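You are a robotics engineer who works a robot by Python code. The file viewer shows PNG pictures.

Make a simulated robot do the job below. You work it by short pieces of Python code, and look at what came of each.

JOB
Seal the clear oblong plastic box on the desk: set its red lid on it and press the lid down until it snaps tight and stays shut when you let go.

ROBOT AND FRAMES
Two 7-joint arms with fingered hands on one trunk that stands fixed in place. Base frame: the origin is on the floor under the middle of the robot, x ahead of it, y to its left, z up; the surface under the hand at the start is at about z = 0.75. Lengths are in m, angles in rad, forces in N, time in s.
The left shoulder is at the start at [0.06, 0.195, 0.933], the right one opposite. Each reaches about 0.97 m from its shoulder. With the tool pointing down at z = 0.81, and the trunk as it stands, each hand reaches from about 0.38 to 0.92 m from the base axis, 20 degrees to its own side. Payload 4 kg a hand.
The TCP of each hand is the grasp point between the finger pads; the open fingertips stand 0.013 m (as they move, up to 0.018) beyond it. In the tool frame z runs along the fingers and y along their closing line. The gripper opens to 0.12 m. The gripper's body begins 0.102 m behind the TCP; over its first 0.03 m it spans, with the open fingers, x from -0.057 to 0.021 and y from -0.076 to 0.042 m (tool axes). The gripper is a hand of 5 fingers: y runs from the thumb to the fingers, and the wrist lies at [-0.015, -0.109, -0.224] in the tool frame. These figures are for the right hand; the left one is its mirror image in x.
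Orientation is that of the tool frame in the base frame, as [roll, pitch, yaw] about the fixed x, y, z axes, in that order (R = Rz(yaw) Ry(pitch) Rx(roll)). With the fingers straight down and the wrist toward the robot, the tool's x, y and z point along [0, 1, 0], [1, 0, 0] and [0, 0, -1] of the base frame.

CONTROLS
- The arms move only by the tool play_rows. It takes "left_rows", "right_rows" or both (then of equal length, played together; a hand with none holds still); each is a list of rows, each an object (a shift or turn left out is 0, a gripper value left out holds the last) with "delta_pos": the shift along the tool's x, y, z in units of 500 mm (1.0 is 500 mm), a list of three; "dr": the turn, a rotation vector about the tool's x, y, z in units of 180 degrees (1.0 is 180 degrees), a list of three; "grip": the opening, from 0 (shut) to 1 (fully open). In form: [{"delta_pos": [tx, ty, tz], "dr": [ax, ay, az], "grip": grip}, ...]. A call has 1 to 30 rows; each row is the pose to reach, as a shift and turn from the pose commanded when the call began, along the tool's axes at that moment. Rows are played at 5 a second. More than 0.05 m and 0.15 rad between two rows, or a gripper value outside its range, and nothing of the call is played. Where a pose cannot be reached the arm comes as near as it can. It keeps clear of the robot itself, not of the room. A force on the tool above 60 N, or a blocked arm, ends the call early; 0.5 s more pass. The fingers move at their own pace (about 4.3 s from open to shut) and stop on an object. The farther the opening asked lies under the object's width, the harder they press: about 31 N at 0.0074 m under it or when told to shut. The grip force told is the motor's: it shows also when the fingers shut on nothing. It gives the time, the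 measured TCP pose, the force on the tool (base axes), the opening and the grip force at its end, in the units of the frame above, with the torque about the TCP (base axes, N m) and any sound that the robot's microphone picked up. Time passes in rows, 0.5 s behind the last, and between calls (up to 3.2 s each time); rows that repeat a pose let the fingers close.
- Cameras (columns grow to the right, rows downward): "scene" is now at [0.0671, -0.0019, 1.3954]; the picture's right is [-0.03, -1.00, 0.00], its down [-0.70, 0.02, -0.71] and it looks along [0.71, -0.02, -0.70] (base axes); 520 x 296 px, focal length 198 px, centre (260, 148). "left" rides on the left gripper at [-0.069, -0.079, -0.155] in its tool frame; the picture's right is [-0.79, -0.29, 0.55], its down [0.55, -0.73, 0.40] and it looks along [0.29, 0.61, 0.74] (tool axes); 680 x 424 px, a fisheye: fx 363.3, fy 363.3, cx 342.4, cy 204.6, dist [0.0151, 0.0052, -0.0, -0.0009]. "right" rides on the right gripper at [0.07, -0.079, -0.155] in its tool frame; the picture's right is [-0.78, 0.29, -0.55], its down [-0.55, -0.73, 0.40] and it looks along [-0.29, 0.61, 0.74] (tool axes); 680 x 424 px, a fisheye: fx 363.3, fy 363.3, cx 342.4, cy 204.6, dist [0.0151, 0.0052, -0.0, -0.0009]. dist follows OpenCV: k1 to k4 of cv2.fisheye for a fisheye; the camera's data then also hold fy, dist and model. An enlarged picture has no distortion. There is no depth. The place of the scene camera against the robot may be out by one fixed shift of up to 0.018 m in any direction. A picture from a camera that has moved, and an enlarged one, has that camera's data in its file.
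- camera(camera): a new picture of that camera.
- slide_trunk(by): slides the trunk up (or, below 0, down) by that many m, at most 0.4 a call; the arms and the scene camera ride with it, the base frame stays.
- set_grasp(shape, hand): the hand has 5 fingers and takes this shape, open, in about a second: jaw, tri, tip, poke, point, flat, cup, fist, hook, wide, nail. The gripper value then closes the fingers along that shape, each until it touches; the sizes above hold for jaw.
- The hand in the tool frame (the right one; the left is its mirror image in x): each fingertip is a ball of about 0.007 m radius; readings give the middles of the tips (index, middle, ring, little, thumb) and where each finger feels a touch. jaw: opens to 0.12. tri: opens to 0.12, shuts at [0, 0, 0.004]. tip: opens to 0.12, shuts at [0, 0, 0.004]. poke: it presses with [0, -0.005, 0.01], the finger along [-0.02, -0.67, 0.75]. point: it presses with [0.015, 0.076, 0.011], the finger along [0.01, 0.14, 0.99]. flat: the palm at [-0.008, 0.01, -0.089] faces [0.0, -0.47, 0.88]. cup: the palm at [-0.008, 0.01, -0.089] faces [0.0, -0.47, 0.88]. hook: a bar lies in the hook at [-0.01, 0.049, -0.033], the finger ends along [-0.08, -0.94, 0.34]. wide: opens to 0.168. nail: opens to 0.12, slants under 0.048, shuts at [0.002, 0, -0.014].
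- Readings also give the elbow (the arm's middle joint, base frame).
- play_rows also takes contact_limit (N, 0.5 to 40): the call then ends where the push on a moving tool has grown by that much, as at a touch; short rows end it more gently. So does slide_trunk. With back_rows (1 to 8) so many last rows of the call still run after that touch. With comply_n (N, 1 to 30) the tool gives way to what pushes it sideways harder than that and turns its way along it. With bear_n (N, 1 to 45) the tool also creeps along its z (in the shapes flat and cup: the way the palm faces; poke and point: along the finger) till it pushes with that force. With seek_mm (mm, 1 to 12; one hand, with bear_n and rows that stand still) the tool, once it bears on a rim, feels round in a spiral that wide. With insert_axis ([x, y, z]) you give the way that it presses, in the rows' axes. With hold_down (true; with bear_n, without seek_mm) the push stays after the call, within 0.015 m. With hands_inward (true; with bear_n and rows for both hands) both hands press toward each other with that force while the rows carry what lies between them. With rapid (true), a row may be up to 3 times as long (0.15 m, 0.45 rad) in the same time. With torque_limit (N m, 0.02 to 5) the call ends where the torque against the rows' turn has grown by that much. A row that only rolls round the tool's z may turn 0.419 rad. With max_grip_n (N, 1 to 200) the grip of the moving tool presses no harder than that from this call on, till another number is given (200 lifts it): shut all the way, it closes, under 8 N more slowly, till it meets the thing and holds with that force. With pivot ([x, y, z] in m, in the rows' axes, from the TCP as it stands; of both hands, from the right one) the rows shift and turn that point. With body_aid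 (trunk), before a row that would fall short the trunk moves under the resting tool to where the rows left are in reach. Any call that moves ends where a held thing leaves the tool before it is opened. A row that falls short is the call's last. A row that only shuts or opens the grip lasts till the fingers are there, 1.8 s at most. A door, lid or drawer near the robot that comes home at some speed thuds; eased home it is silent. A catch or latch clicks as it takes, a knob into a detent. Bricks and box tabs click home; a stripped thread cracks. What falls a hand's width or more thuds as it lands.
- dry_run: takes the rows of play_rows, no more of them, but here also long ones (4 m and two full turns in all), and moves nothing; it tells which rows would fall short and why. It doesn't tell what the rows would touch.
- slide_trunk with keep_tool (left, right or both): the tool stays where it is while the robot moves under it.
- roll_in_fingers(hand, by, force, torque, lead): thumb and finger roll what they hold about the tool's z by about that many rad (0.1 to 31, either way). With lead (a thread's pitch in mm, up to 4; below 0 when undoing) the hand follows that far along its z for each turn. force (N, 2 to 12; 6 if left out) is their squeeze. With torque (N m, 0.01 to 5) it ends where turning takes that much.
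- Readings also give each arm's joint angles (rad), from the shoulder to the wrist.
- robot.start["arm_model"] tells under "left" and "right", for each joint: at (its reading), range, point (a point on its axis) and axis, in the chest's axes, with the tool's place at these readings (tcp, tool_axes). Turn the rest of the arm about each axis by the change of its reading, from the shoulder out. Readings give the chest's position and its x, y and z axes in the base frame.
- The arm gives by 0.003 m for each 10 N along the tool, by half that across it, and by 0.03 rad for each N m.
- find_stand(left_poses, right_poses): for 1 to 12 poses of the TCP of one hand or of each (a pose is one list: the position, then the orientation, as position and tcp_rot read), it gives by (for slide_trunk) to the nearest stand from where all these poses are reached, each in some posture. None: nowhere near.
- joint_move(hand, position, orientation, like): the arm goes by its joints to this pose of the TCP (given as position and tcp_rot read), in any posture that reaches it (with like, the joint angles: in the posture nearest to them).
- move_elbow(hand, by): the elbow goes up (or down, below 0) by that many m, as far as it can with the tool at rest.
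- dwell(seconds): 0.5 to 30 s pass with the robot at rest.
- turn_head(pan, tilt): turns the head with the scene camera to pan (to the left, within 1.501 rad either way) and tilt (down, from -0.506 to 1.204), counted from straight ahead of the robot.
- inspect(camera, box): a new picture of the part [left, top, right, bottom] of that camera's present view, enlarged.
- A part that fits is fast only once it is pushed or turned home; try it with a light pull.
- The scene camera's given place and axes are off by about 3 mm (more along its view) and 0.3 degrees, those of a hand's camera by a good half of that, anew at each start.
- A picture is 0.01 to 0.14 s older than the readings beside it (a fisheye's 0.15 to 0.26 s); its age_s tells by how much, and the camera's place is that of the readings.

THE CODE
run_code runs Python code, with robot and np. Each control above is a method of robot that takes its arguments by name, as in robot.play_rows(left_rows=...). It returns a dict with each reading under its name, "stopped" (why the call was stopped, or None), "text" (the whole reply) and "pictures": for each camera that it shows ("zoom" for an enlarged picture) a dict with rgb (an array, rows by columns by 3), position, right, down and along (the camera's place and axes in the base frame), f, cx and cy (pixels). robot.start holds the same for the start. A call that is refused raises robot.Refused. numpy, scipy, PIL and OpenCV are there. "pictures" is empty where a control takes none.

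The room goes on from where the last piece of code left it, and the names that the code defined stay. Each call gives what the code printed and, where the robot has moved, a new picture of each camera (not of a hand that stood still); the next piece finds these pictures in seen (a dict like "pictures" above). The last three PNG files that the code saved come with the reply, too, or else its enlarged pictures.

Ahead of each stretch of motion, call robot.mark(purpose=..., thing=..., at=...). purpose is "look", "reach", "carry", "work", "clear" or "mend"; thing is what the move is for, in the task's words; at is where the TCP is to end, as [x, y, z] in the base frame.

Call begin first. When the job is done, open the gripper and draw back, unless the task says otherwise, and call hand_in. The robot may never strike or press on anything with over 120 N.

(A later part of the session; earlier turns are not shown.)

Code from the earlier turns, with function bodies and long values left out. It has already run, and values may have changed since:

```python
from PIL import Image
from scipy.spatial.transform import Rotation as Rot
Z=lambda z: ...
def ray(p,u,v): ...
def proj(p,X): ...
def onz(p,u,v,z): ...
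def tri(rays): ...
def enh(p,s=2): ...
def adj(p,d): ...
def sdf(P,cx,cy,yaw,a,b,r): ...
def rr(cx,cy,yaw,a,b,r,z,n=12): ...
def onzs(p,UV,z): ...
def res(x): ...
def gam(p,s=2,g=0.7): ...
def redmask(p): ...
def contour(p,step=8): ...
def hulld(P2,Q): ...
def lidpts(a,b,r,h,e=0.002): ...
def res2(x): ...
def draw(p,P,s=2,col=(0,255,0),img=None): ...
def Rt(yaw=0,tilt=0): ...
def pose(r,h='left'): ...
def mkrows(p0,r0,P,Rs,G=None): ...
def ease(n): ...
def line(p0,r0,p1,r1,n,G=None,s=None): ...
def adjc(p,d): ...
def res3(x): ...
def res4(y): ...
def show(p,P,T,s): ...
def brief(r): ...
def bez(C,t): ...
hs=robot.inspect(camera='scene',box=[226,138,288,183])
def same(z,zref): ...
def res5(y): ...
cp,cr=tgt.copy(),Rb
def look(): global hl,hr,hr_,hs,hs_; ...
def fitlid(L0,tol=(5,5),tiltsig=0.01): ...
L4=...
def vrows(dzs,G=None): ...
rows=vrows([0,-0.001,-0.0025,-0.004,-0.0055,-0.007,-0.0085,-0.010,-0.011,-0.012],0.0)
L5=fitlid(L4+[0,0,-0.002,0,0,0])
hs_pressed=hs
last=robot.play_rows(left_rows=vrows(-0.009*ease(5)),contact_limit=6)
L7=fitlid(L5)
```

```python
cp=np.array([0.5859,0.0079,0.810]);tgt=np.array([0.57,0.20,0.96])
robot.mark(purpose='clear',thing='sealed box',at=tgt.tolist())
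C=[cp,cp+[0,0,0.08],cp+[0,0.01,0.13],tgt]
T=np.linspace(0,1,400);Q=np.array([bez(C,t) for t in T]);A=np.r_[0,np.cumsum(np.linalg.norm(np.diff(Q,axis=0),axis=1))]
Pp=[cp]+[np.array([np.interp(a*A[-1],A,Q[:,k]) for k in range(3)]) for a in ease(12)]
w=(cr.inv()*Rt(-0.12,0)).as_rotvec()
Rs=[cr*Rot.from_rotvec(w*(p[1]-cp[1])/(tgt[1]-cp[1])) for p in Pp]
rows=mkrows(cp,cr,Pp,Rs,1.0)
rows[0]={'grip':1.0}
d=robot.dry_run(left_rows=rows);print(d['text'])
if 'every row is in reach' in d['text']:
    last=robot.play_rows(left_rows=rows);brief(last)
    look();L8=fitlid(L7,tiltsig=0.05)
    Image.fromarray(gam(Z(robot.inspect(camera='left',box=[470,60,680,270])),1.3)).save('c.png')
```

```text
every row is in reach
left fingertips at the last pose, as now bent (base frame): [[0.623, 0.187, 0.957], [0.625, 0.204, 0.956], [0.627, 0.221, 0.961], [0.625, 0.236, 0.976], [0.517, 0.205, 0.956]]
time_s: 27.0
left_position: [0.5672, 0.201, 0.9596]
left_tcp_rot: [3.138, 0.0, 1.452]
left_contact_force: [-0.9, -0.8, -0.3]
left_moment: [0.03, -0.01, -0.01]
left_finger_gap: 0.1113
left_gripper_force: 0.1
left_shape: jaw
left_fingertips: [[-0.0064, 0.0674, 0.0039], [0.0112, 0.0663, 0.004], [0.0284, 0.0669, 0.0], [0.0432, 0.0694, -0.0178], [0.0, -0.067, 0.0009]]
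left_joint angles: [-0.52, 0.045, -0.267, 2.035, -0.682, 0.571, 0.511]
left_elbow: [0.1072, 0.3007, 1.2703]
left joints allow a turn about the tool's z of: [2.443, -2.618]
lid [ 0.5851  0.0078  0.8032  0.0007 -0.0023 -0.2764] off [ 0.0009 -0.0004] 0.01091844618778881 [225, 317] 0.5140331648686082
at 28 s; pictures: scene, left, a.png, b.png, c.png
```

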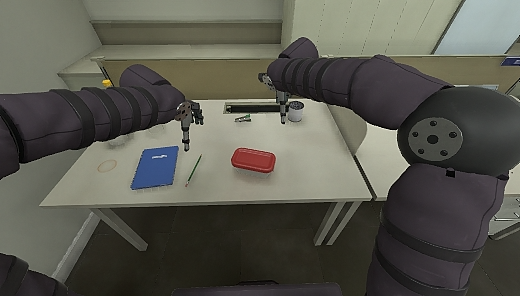

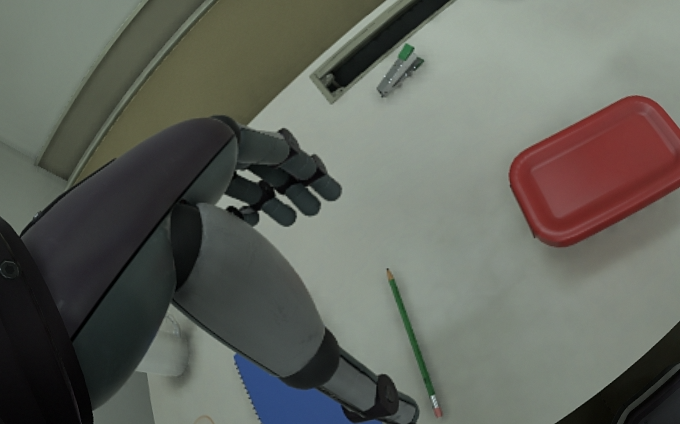

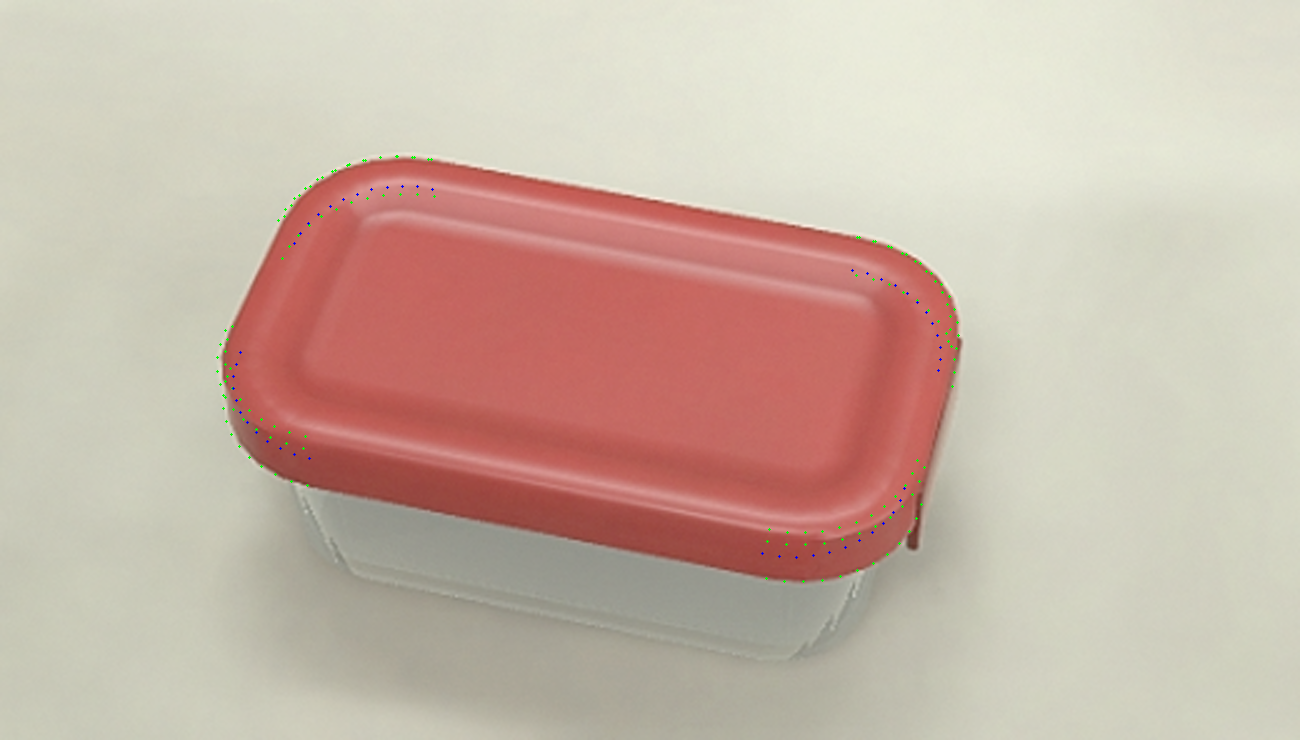

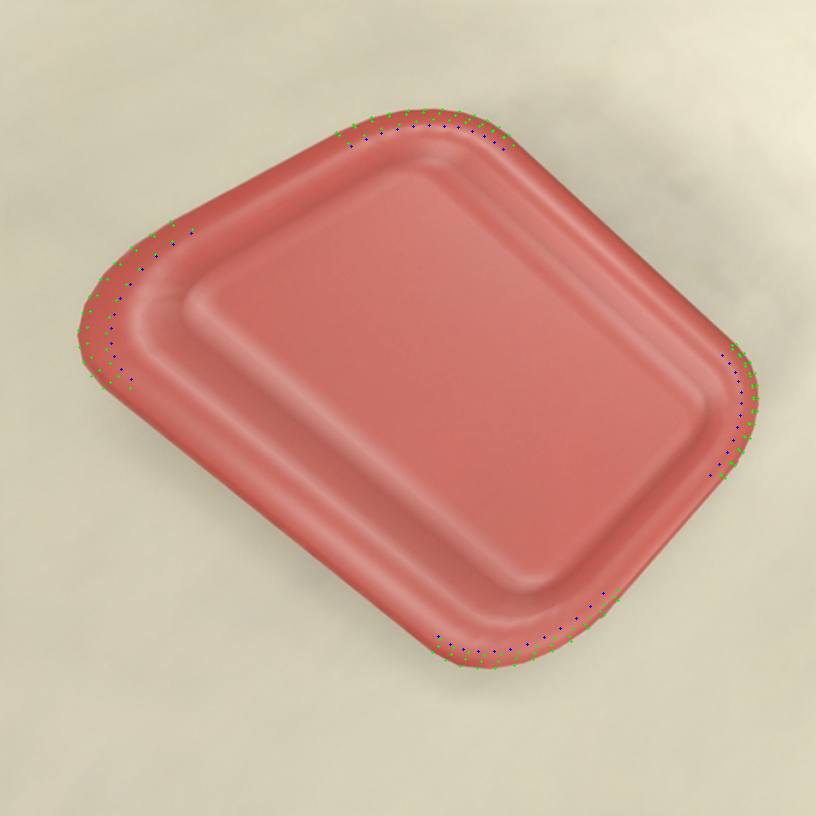

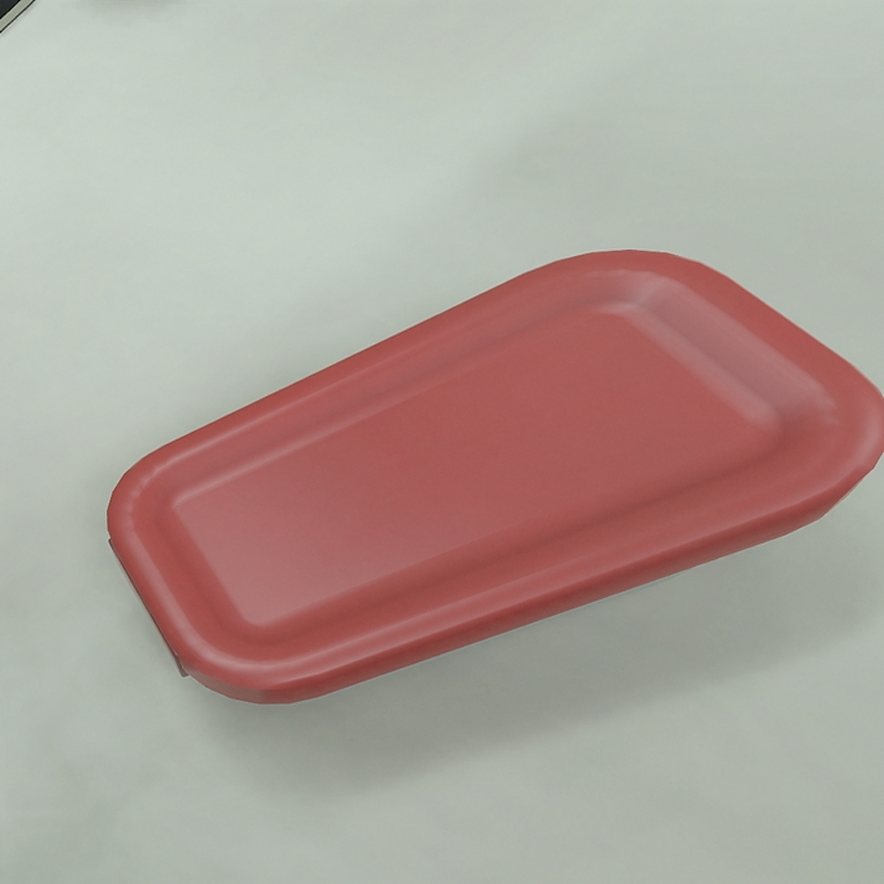

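Request:
hand_in()

```text
Handed in.
```

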